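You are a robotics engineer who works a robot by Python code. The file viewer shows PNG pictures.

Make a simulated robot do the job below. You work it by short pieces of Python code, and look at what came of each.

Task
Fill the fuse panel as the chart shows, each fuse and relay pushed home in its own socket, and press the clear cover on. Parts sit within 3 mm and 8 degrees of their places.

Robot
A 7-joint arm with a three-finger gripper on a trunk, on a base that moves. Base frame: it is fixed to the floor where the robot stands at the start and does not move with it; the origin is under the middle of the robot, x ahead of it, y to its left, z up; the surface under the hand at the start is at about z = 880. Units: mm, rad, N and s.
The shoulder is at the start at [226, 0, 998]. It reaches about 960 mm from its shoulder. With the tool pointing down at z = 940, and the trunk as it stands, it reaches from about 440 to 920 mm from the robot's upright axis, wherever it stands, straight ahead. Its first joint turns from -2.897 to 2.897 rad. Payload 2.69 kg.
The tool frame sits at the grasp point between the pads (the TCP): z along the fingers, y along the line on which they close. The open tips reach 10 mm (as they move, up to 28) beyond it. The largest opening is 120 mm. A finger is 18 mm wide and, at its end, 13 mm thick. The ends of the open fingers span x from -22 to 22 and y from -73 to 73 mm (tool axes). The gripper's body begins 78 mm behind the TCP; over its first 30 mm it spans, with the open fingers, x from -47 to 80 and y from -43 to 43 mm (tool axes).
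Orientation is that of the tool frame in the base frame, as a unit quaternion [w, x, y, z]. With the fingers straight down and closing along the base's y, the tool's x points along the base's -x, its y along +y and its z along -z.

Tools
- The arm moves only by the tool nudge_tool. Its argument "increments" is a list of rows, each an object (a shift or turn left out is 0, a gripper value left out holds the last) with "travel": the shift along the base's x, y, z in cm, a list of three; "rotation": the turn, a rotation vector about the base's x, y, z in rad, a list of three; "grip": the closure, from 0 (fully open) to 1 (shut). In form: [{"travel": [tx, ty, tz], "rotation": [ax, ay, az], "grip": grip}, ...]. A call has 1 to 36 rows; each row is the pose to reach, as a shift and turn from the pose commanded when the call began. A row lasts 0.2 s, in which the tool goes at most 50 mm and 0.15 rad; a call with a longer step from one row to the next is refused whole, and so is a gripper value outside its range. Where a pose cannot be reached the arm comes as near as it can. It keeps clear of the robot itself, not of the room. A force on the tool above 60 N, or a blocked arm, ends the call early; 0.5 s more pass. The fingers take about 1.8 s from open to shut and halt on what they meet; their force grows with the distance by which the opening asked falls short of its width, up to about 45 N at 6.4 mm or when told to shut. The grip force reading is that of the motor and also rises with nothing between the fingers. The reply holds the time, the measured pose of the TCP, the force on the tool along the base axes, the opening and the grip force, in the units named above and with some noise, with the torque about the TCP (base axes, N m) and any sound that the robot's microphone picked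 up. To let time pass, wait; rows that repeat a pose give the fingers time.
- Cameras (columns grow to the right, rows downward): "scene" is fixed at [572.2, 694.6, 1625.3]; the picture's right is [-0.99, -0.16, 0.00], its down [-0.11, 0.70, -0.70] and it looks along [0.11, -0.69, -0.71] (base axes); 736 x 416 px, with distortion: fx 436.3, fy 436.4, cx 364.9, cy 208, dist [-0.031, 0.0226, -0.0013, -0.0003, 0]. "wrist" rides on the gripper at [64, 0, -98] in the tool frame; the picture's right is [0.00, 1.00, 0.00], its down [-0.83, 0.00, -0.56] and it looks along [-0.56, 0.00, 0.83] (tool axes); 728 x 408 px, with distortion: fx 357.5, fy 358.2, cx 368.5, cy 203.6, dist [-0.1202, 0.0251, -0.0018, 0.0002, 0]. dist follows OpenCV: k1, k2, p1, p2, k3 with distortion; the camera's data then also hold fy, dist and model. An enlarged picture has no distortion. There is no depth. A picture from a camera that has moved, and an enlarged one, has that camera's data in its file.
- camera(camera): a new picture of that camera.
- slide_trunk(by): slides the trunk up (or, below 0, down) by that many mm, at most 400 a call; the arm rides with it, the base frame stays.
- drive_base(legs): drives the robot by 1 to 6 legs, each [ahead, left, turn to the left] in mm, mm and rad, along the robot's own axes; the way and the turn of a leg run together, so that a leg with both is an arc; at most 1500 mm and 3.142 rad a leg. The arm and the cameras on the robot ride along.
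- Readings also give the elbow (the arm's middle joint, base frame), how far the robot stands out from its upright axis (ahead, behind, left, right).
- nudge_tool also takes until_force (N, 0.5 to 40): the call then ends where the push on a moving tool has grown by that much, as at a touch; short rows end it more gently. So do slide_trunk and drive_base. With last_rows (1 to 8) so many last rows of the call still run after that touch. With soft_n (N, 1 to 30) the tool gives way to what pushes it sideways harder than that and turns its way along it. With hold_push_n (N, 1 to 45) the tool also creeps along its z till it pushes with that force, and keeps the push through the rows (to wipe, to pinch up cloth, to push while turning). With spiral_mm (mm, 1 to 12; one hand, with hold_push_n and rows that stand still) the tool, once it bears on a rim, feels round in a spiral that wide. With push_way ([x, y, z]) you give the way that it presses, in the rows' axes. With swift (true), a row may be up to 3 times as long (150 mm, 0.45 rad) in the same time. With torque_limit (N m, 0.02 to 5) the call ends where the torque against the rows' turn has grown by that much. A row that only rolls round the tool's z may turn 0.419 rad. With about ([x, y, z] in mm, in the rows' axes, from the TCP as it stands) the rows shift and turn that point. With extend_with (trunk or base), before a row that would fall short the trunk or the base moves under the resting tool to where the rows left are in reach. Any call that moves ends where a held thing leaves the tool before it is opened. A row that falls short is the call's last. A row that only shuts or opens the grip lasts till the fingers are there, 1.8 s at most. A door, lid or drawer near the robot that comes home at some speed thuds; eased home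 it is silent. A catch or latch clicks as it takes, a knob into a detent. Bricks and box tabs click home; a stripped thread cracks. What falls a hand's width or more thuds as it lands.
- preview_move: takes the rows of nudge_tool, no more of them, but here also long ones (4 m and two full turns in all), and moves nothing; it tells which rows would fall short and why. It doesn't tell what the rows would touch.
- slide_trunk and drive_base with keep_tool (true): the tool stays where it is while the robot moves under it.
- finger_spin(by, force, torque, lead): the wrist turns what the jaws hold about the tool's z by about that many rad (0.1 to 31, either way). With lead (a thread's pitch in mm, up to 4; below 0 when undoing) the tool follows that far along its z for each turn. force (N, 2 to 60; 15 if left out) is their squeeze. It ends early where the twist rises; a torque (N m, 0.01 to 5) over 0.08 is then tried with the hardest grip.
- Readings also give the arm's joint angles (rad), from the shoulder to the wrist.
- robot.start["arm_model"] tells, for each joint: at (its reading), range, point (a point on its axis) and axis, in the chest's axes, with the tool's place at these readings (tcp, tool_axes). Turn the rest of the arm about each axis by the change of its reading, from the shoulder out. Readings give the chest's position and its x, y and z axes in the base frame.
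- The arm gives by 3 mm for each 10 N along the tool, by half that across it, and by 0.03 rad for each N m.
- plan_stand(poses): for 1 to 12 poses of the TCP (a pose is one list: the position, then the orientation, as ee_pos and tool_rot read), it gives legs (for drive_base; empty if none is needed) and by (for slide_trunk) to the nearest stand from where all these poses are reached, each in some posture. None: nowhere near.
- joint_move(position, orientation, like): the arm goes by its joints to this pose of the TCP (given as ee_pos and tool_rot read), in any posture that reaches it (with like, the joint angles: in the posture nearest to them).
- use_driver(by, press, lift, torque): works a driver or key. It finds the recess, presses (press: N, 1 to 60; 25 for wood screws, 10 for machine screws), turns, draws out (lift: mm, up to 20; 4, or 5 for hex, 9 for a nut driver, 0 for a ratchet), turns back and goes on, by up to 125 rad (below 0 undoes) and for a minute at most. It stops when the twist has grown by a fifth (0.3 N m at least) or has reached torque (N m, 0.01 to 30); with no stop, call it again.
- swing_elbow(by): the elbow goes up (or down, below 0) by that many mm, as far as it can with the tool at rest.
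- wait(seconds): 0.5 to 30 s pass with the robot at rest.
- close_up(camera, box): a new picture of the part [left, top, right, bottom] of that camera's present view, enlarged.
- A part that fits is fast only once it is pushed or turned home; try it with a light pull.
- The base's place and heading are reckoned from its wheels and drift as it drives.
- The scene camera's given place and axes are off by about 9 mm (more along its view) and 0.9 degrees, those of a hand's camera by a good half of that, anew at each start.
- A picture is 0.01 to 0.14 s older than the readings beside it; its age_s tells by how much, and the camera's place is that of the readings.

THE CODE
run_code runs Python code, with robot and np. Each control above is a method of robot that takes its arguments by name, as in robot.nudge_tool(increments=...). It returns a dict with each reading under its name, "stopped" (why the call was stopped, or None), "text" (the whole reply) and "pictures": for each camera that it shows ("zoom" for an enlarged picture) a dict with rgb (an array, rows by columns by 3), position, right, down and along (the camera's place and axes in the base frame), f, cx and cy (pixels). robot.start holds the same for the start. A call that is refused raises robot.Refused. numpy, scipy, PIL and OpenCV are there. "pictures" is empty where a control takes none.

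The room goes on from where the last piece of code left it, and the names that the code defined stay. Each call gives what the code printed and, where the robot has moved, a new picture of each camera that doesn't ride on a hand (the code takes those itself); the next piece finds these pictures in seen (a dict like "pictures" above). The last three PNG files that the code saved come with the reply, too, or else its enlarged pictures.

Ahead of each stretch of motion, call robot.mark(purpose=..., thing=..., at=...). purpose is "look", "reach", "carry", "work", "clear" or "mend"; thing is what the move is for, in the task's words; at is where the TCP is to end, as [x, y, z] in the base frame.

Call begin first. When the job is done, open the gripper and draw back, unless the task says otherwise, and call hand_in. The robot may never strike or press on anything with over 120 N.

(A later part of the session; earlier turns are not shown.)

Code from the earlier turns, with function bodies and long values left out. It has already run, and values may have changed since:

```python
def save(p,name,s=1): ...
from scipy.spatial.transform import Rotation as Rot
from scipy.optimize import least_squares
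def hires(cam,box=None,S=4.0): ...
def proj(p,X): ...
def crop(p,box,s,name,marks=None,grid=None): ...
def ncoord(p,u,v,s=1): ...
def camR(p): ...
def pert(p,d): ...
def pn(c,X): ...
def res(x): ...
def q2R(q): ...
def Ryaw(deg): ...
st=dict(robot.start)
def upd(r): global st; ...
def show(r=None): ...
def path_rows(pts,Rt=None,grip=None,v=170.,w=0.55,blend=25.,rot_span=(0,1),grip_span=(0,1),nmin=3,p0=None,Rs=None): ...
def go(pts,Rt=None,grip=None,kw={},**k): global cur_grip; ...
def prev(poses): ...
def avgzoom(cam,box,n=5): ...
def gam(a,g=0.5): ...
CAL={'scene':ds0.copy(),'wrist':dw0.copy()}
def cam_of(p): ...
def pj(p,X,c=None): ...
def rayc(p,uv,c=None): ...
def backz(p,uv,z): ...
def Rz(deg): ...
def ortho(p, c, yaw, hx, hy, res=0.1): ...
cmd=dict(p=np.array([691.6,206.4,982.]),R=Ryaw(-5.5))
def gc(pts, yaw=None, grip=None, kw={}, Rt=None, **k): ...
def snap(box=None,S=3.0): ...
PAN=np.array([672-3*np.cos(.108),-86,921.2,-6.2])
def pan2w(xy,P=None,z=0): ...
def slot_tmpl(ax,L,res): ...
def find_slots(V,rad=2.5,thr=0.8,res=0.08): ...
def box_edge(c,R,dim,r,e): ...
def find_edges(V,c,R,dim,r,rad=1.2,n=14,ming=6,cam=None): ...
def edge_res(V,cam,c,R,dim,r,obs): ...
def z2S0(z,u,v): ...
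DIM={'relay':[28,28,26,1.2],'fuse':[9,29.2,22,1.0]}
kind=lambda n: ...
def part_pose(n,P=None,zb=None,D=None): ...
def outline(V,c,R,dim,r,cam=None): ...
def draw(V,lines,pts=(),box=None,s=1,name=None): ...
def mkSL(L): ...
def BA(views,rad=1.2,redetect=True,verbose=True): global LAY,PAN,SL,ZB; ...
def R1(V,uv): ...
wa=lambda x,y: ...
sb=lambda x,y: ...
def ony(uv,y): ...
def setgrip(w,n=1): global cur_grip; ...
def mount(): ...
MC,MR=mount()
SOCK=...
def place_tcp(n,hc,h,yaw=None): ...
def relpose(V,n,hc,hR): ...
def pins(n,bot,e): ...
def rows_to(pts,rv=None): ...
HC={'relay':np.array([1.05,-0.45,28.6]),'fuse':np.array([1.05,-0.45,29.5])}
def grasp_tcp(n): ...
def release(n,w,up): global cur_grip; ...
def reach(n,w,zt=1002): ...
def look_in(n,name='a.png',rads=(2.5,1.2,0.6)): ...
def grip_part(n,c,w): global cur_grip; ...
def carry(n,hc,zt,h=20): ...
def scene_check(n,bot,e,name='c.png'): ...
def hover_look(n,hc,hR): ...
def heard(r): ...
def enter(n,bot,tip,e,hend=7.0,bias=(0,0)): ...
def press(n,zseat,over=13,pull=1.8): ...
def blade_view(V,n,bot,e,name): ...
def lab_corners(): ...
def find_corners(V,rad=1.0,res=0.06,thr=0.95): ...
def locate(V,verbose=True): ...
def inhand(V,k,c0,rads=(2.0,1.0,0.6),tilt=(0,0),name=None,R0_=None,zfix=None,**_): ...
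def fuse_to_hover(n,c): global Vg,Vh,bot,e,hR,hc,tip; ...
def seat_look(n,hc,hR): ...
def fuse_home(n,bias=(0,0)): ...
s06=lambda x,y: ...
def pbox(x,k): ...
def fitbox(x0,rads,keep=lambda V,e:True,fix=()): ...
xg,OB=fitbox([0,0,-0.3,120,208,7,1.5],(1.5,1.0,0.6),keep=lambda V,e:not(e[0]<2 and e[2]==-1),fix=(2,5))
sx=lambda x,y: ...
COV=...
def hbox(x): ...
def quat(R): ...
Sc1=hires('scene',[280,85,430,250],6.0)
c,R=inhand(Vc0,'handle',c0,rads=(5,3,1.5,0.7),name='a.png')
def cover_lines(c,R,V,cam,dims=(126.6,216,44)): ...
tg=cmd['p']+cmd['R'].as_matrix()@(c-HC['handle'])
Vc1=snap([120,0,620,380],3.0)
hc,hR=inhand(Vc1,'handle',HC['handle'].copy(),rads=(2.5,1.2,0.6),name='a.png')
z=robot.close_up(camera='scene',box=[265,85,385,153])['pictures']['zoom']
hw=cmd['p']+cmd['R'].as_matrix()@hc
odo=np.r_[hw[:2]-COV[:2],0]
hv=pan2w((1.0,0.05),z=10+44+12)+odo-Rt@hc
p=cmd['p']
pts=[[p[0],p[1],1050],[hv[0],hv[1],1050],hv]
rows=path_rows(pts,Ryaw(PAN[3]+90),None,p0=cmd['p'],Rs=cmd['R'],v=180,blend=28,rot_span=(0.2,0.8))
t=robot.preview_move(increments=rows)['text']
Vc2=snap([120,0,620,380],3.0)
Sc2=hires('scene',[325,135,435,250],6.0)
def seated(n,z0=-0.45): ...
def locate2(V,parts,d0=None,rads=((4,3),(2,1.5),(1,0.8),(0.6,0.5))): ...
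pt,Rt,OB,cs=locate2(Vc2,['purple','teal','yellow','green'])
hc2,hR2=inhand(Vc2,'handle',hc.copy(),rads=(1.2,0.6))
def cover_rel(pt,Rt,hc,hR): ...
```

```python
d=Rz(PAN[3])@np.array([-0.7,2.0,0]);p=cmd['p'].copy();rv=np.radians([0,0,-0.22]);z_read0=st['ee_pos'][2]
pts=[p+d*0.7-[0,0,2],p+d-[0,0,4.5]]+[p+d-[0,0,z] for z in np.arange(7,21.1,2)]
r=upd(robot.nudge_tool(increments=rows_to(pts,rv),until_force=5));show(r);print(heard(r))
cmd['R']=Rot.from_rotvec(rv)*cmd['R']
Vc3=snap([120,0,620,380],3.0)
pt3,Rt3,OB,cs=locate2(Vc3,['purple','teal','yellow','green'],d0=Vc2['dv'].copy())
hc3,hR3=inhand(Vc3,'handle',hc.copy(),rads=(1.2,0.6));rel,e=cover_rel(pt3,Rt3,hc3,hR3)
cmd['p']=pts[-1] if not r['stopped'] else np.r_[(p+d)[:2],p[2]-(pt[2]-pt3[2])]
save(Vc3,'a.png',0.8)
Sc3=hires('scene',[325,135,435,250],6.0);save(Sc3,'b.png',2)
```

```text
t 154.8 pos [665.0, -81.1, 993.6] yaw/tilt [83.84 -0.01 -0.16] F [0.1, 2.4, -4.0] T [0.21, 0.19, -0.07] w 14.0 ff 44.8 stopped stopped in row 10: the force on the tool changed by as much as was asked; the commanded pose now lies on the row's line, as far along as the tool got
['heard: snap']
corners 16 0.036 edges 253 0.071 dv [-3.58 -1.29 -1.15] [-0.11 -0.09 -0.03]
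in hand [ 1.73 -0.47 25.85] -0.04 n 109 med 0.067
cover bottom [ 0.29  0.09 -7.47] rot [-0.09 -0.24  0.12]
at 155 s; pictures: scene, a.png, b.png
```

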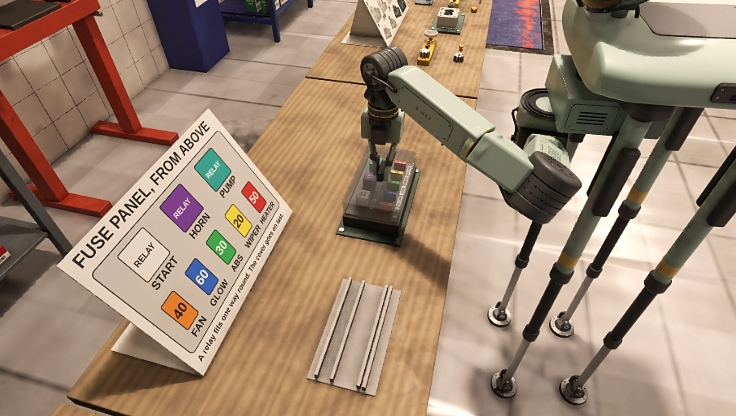

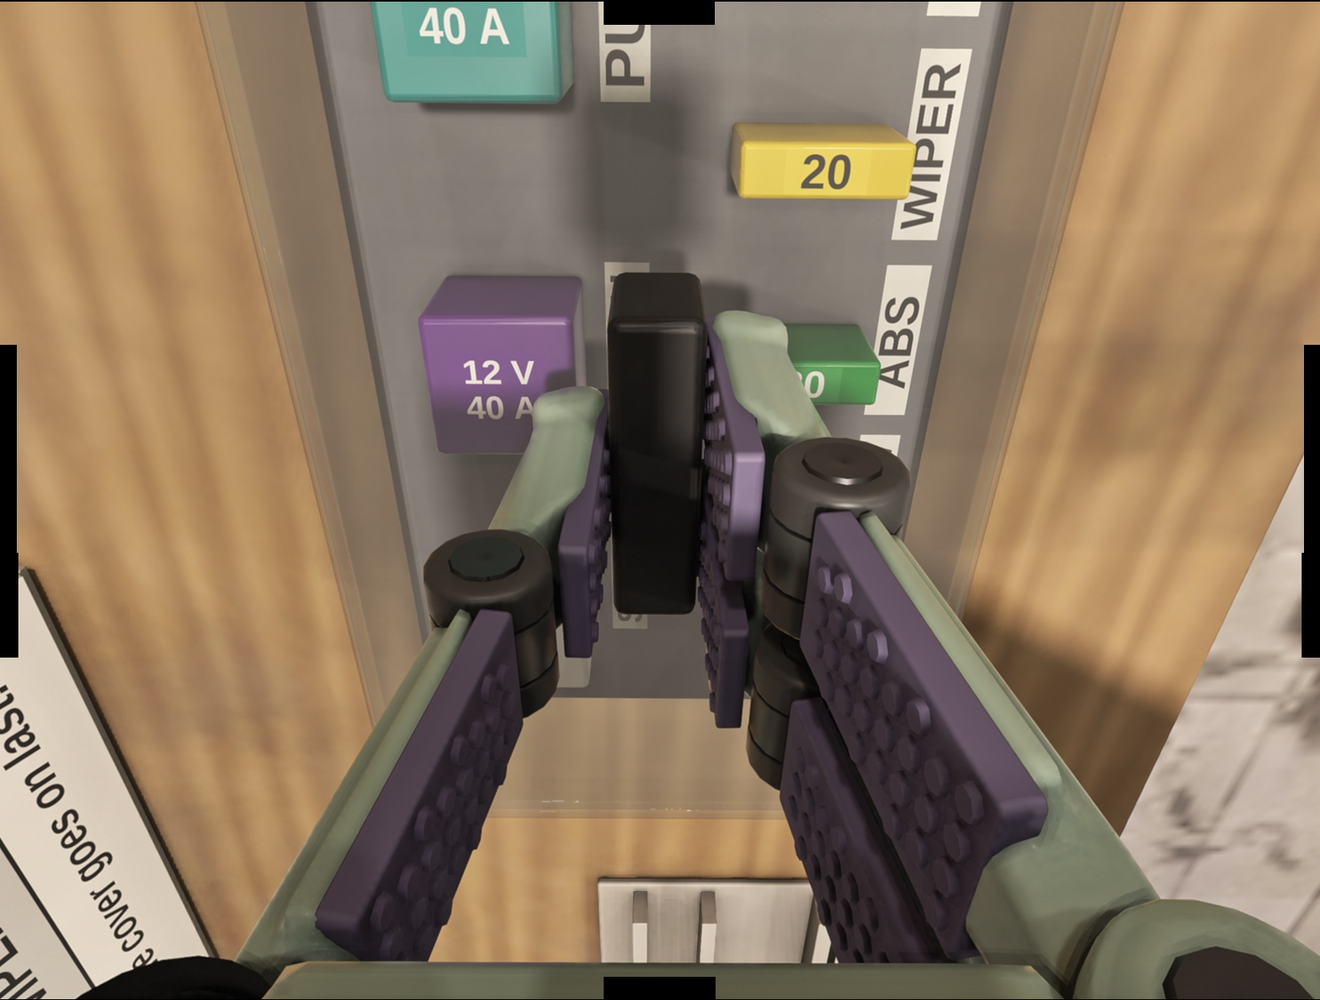

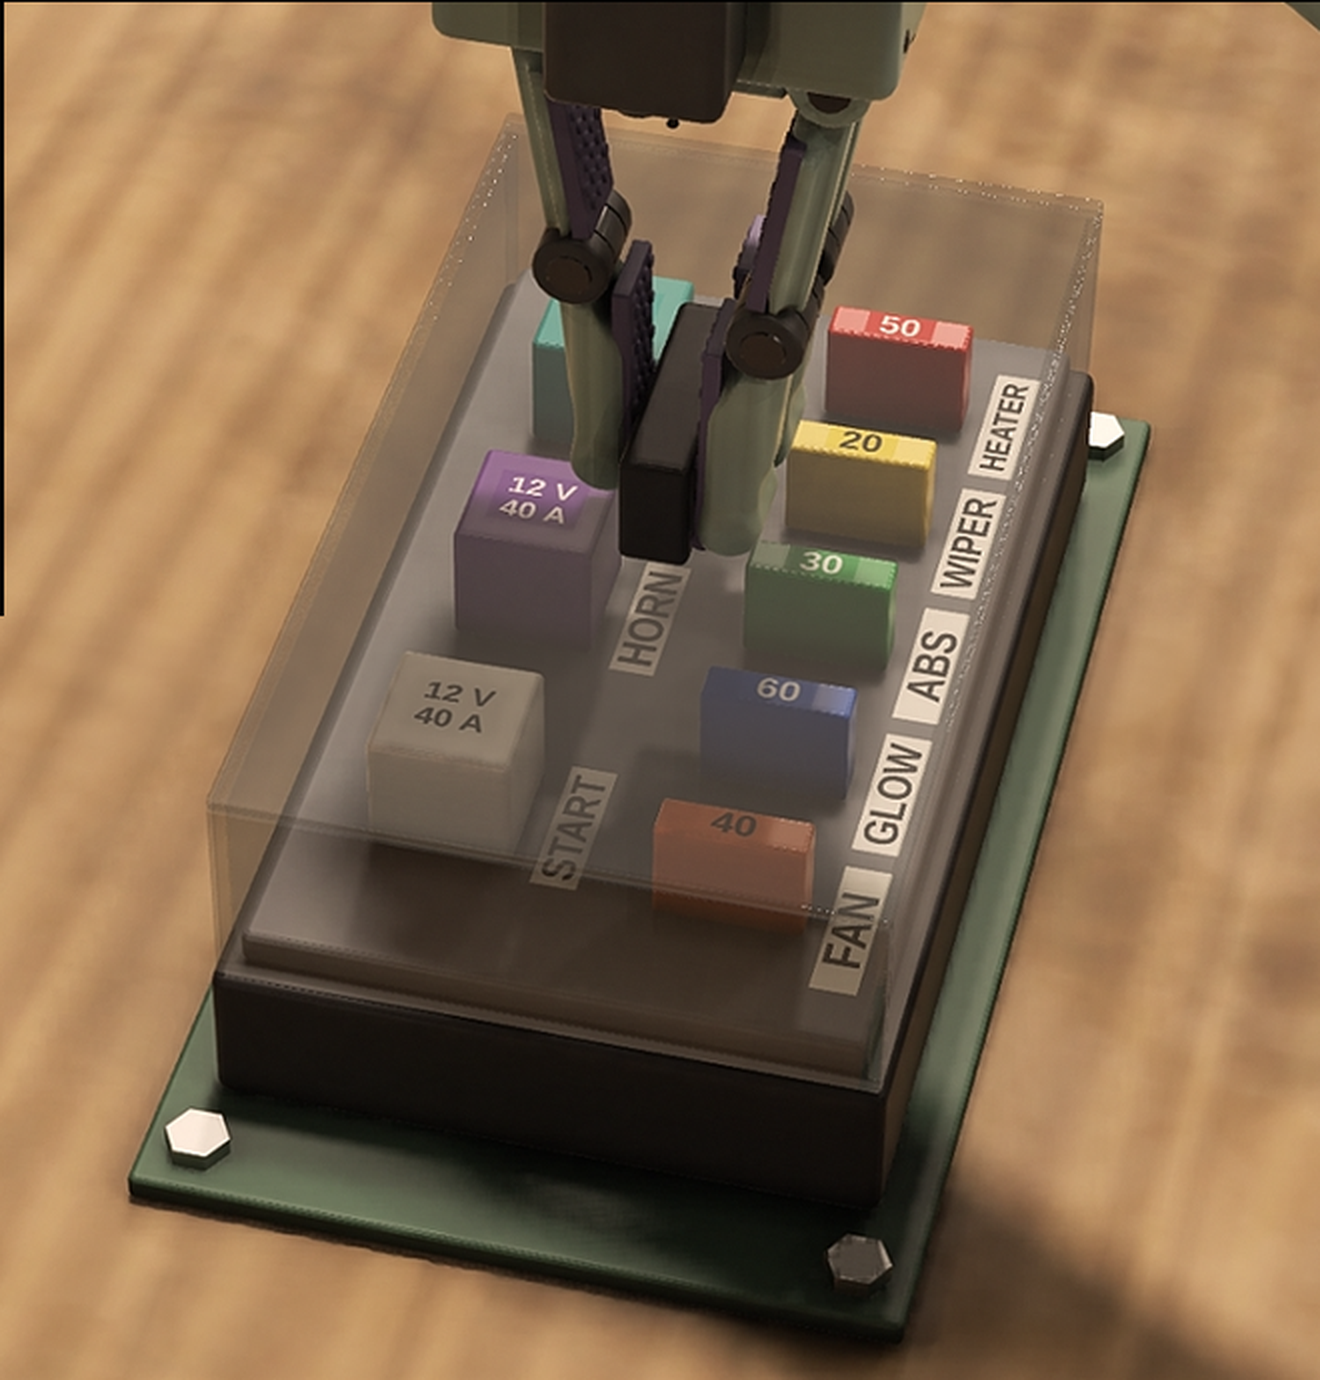

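```python
robot.mark(purpose='work',thing='clear cover',at=cmd['p'].tolist())
r=upd(robot.nudge_tool(increments=[dict(travel=[0,0,-z/10]) for z in (2,4.5,7,9.5,11)],until_force=35));show(r);print(heard(r))
Vc4=snap([200,0,560,240],3.0)
pt4,Rt4,OB,cs=locate2(Vc4,['purple','teal','yellow','green'],d0=Vc3['dv'].copy())
hc4,hR4=inhand(Vc4,'handle',hc.copy(),rads=(1.2,0.6));rel,e=cover_rel(pt4,Rt4,hc4,hR4)
assert not r['stopped']
cmd['p']=cmd['p']-[0,0,11]
r=upd(robot.nudge_tool(increments=[dict(travel=[0,0,z/10]) for z in (5,10,12,12,12)]));show(r);print(heard(r))
cmd['p']=cmd['p']+[0,0,12]
Vc5=snap([200,0,560,240],3.0)
pt5,Rt5,OB,cs=locate2(Vc5,['purple','teal','yellow','green'],d0=Vc3['dv'].copy())
hc5,hR5=inhand(Vc5,'handle',hc.copy(),rads=(1.2,0.6));rel,e=cover_rel(pt5,Rt5,hc5,hR5)
z=robot.close_up(camera='scene',box=[320,180,440,248])['pictures']['zoom'];save(z,'a.png',2)
```

```text
t 156.1 pos [664.9, -81.1, 993.6] yaw/tilt [84.    0.07 -0.25] F [0.8, 3.6, 25.2] T [0.03, 0.21, -0.05] w 14.0 ff 44.8 stopped None
[]
corners 14 0.044 edges 235 0.071 dv [-3.66 -0.97 -1.14] [-0.01 -0.07  0.  ]
in hand [ 1.7  -0.51 25.87] 0.0 n 109 med 0.071
cover bottom [ 0.44  0.09 -7.52] rot [-0.18 -0.31  0.08]
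t 157.2 pos [665.0, -81.1, 993.6] yaw/tilt [84.   -0.01 -0.16] F [-1.1, 2.7, -5.2] T [0.04, -0.07, -0.04] w 14.0 ff 45.5 stopped None
['mean force: [-0.95, 2.96, -5.17]']
corners 14 0.04 edges 238 0.066 dv [-3.66 -1.16 -1.19] [-0.06 -0.09 -0.  ]
in hand [ 1.72 -0.47 25.85] -0.01 n 109 med 0.067
cover bottom [ 0.32  0.1  -7.5 ] rot [-0.12 -0.22  0.09]
at 157 s; pictures: scene, a.png
```

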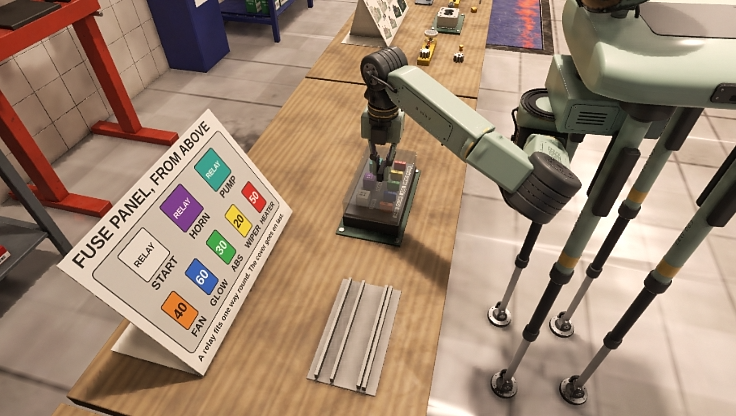

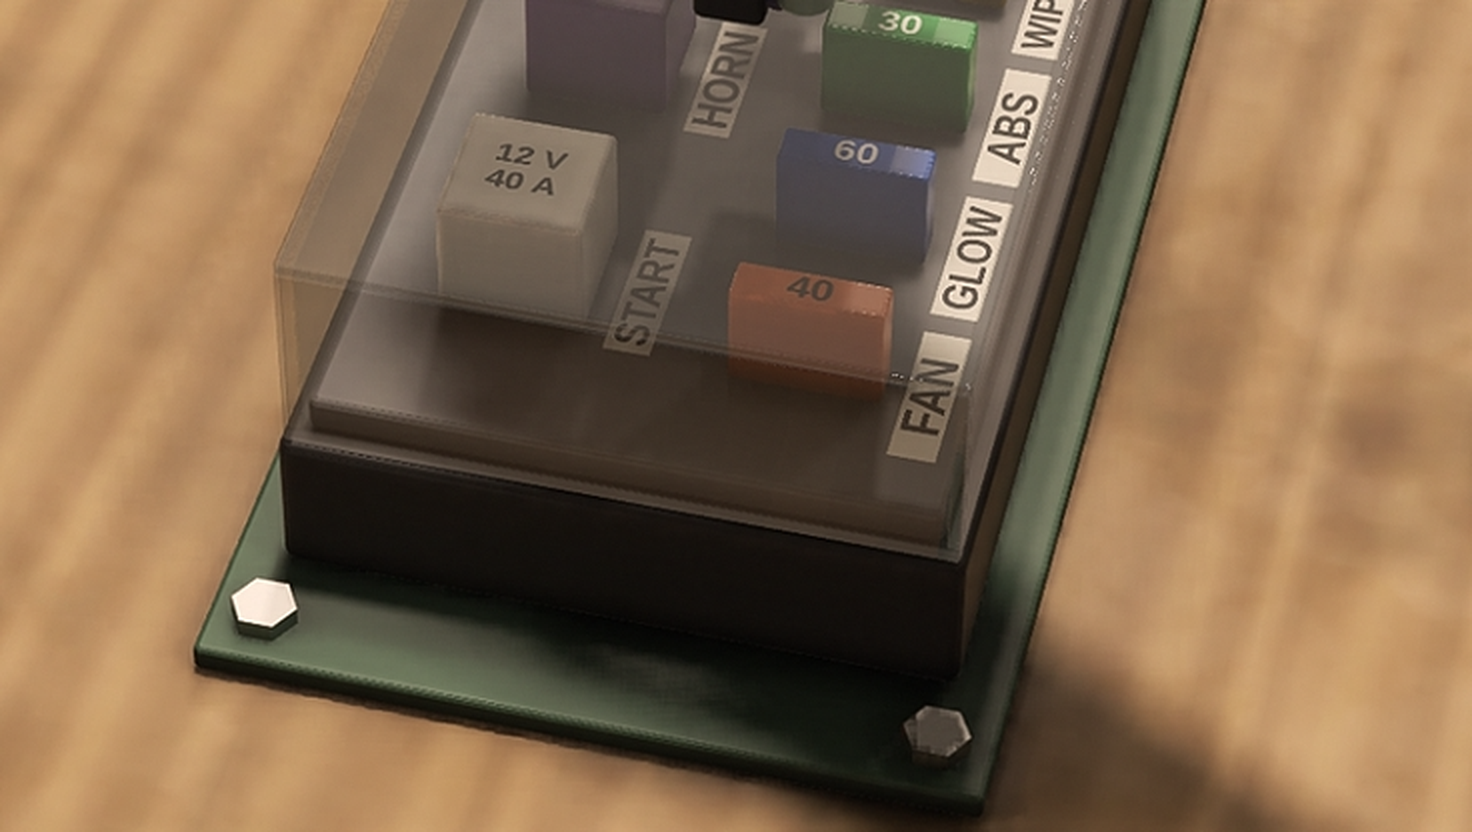

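```python
p=cmd['p'].copy();end=p+[-45,0,100]
robot.mark(purpose='clear',thing='clear cover',at=end.tolist())
cur_grip=1-32/120
rows=[dict(grip=cur_grip)]+path_rows([p+[0,0,50],end],None,0.0,p0=p,Rs=cmd['R'],v=120,blend=25)
r=upd(robot.nudge_tool(increments=rows));cur_grip=0;cmd['p']=end;show(r);print(heard(r))
Sf=hires('scene',[325,135,435,250],6.0);save(Sf,'a.png',2)
for m in SOCK:
    c_,R_,D_,r_=seated(m);x=np.zeros(4)
    pose=lambda x:(c_+Rz(PAN[3])@x[:3],Rz(x[3])@R_,D_,r_)
    for Vv,tag in((Sf,'now'),):
        ob=find_edges(Vv,*pose(x),rad=1.5,ming=3)
        x=least_squares(lambda x:np.r_[edge_res(Vv,cam_of(Vv),*pose(x),ob)/0.25,x[:2]/1.0,x[2]/2,x[3]/2],x,loss='cauchy').x
        print(m,'offset from socket',x[:3],'turn',x[3].round(1),len(ob))
z=robot.close_up(camera='scene',box=[50,100,310,380])['pictures']['zoom'];save(z,'b.png',1.5)
```

```text
t 160.4 pos [619.6, -81.4, 1095.3] yaw/tilt [84.    0.08 -0.09] F [-0.4, -0.1, 0.4] T [0.03, -0.04, 0.04] w 120.1 ff 0.0 stopped None
[]
white offset from socket [ 0.84 -2.9  -2.55] turn 0.7 76
purple offset from socket [ 0.16 -0.41 -0.34] turn 0.6 63
teal offset from socket [-0.22  0.   -0.06] turn -1.5 48
orange offset from socket [-0.17  0.25  0.16] turn 0.2 50
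blue offset from socket [-0.04 -0.15 -0.07] turn 0.0 41
green offset from socket [-0.01 -0.04 -0.4 ] turn 0.4 47
yellow offset from socket [  4.43 -22.04 -18.61] turn 0.3 57
red offset from socket [ 0.08 -0.02 -0.43] turn 0.6 54
at 160 s; pictures: scene, a.png, b.png
```

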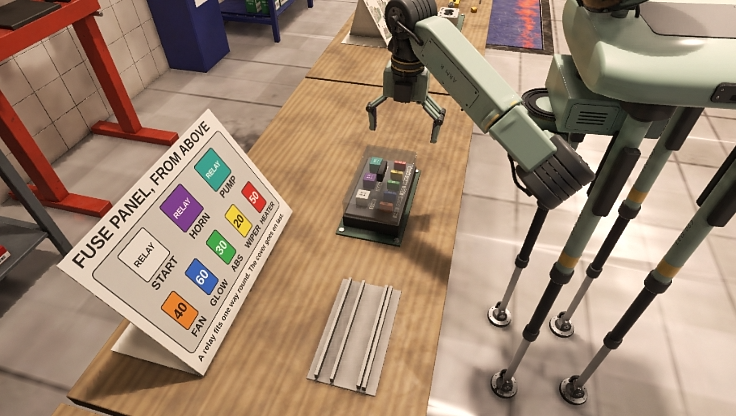

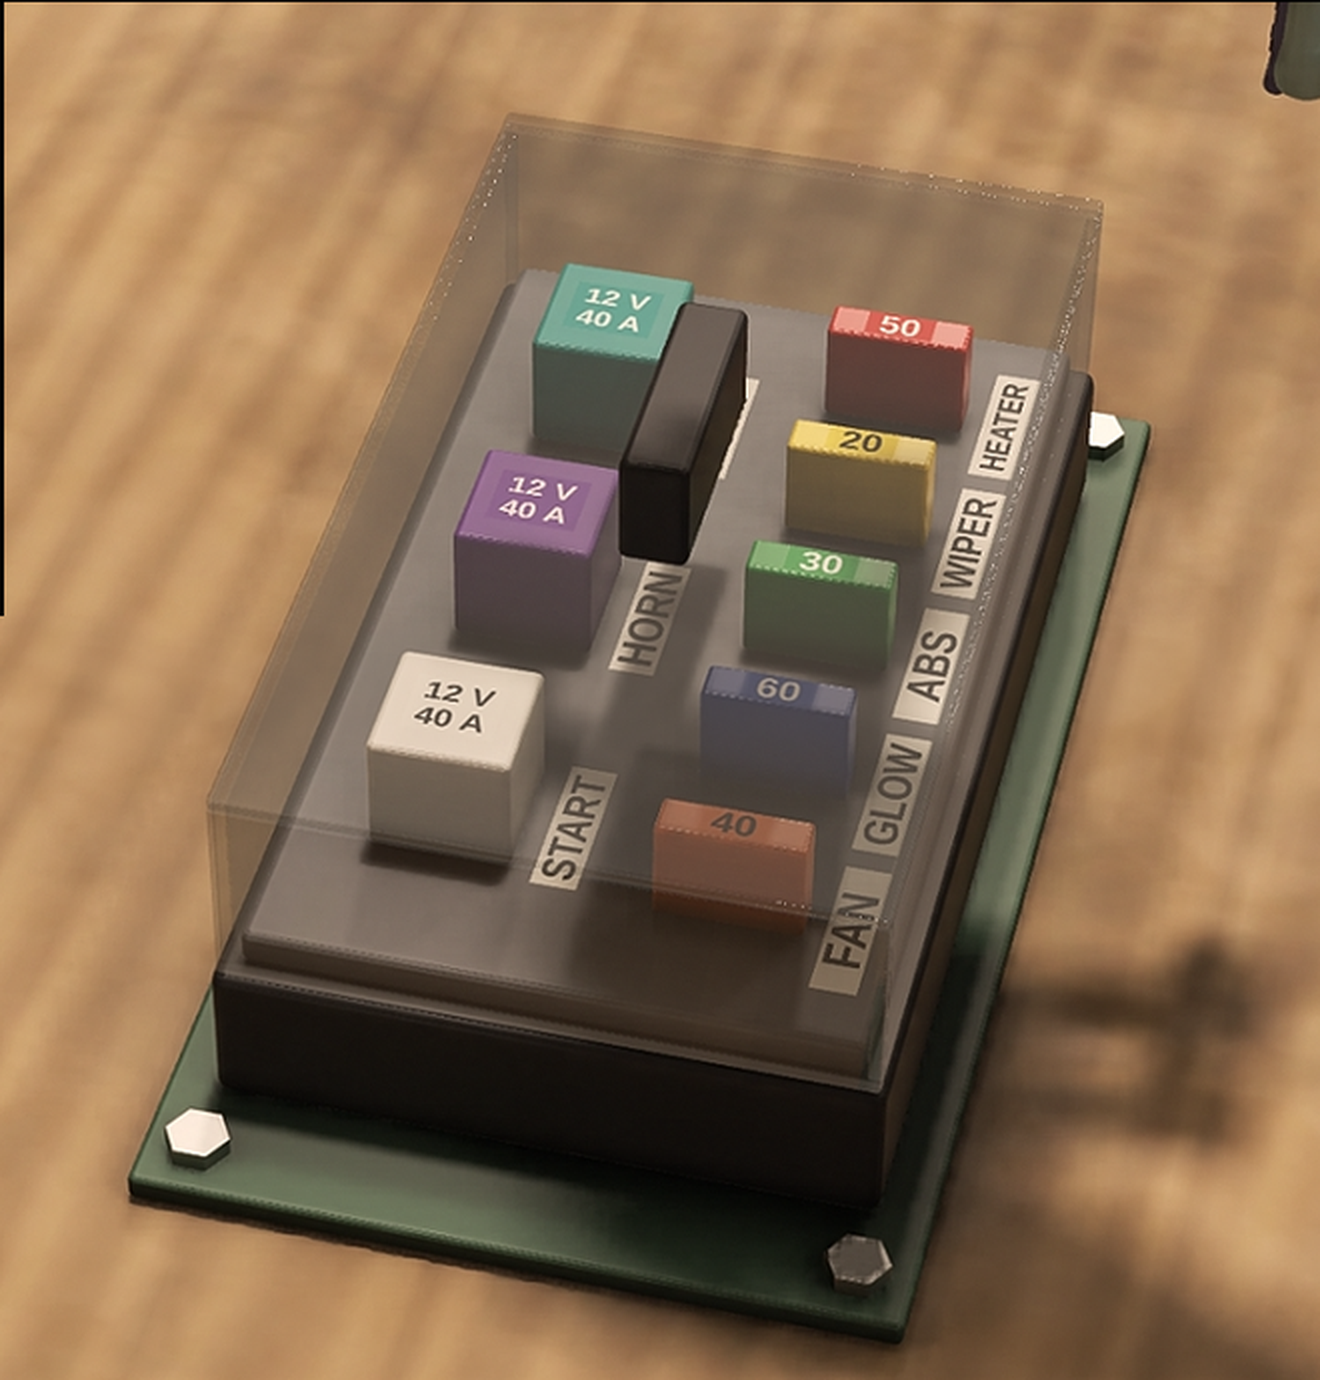

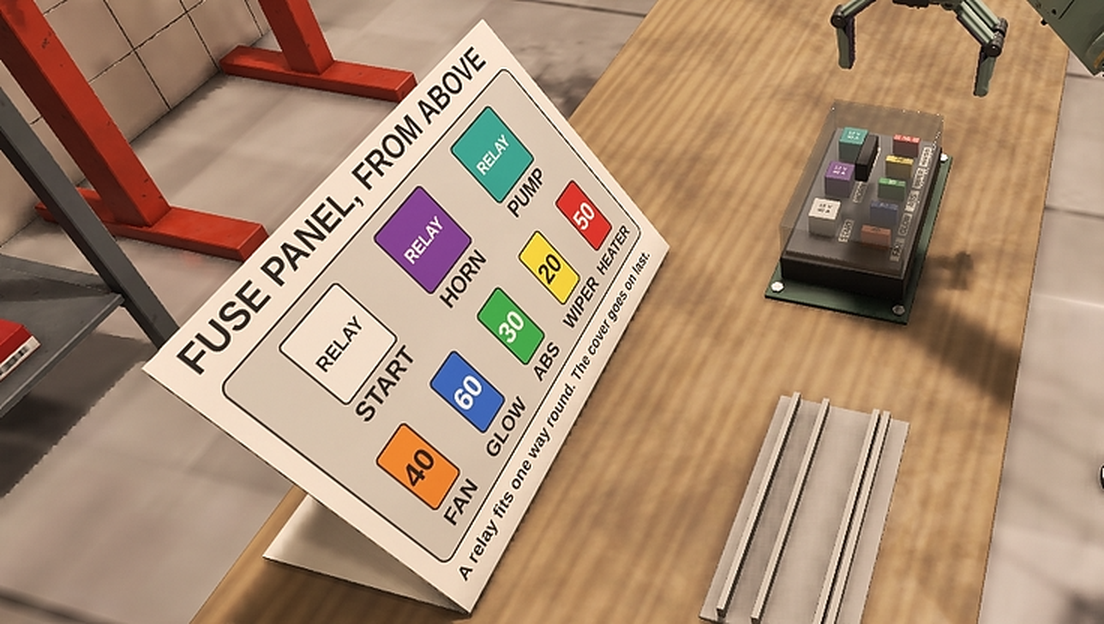

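```python
Vf=snap([120,0,620,300],3.0)
ptf,Rtf,OB,cs=locate2(Vf,['purple','white','yellow','green','blue','orange'],d0=Vc3['dv'].copy())
for m in SOCK:
    c_,R_,D_,r_=seated(m);x=np.zeros(4)
    pose=lambda x:(c_+Rz(PAN[3])@x[:3],Rz(x[3])@R_,D_,r_)
    obs=[(Vv,find_edges(Vv,*pose(x),rad=1.5,ming=3)) for Vv in(Sf,Sc1,Vf,Vc3)]
    x=least_squares(lambda x:np.concatenate([edge_res(Vv,cam_of(Vv),*pose(x),o)/0.25 for Vv,o in obs]+[x/2]),x,loss='soft_l1').x
    print(m,'offset',x[:3],'turn',x[3].round(1),[len(o) for _,o in obs])
draw(Vf,sum([outline(Vf,*seated(m)) for m in SOCK],[]),s=0.9,name='a.png')
draw(Sf,sum([outline(Sf,*seated(m)) for m in SOCK],[]),box=[150,100,560,520],s=3,name='b.png')
```

```text
corners 20 0.032 edges 393 0.101 dv [-3.39 -0.59 -1.66] [ 0.04 -0.02 -0.02]
white offset [ 0.09 -0.07  0.19] turn 1.1 [76, 76, 72, 50]
purple offset [-0.09  0.02 -0.1 ] turn 0.8 [63, 76, 58, 71]
teal offset [-0.02 -0.17 -0.17] turn 0.3 [48, 76, 39, 37]
orange offset [-0.09  0.07  0.22] turn 0.4 [50, 58, 56, 41]
blue offset [-0.13  0.19  0.07] turn 0.5 [41, 58, 57, 35]
green offset [-0.01  0.05 -0.23] turn 0.5 [47, 58, 54, 53]
yellow offset [-0.01  0.02  0.14] turn 0.4 [57, 58, 58, 55]
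red offset [ 0.13 -0.01 -0.88] turn 2.2 [54, 54, 0, 0]
at 160 s; pictures: a.png, b.png
```

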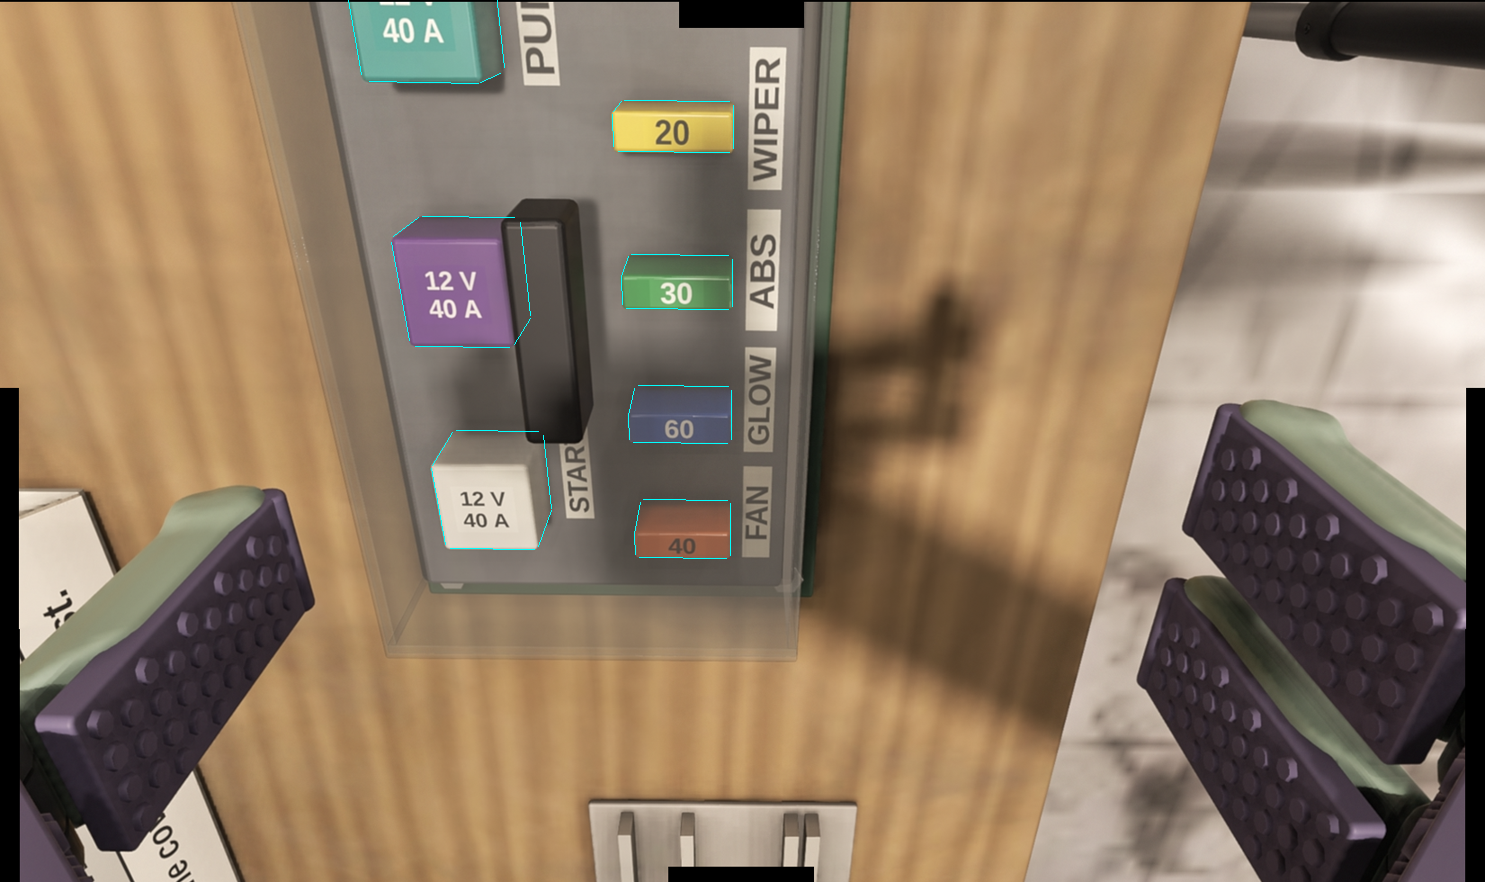

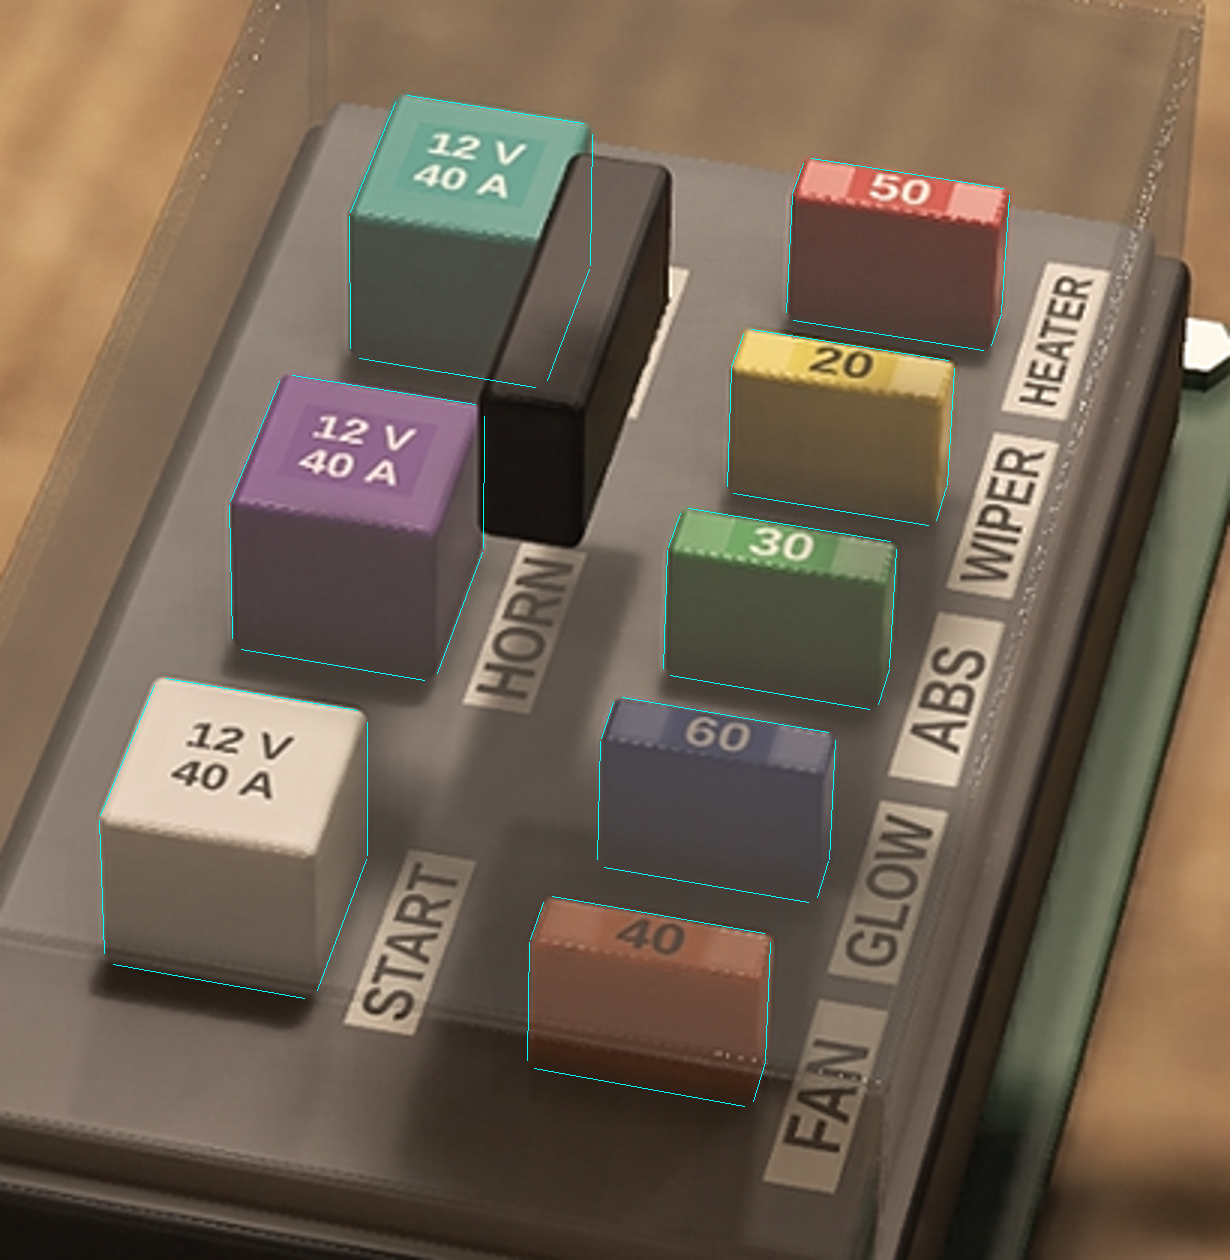

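Request:
hand_in()

```text
Handed in.
```

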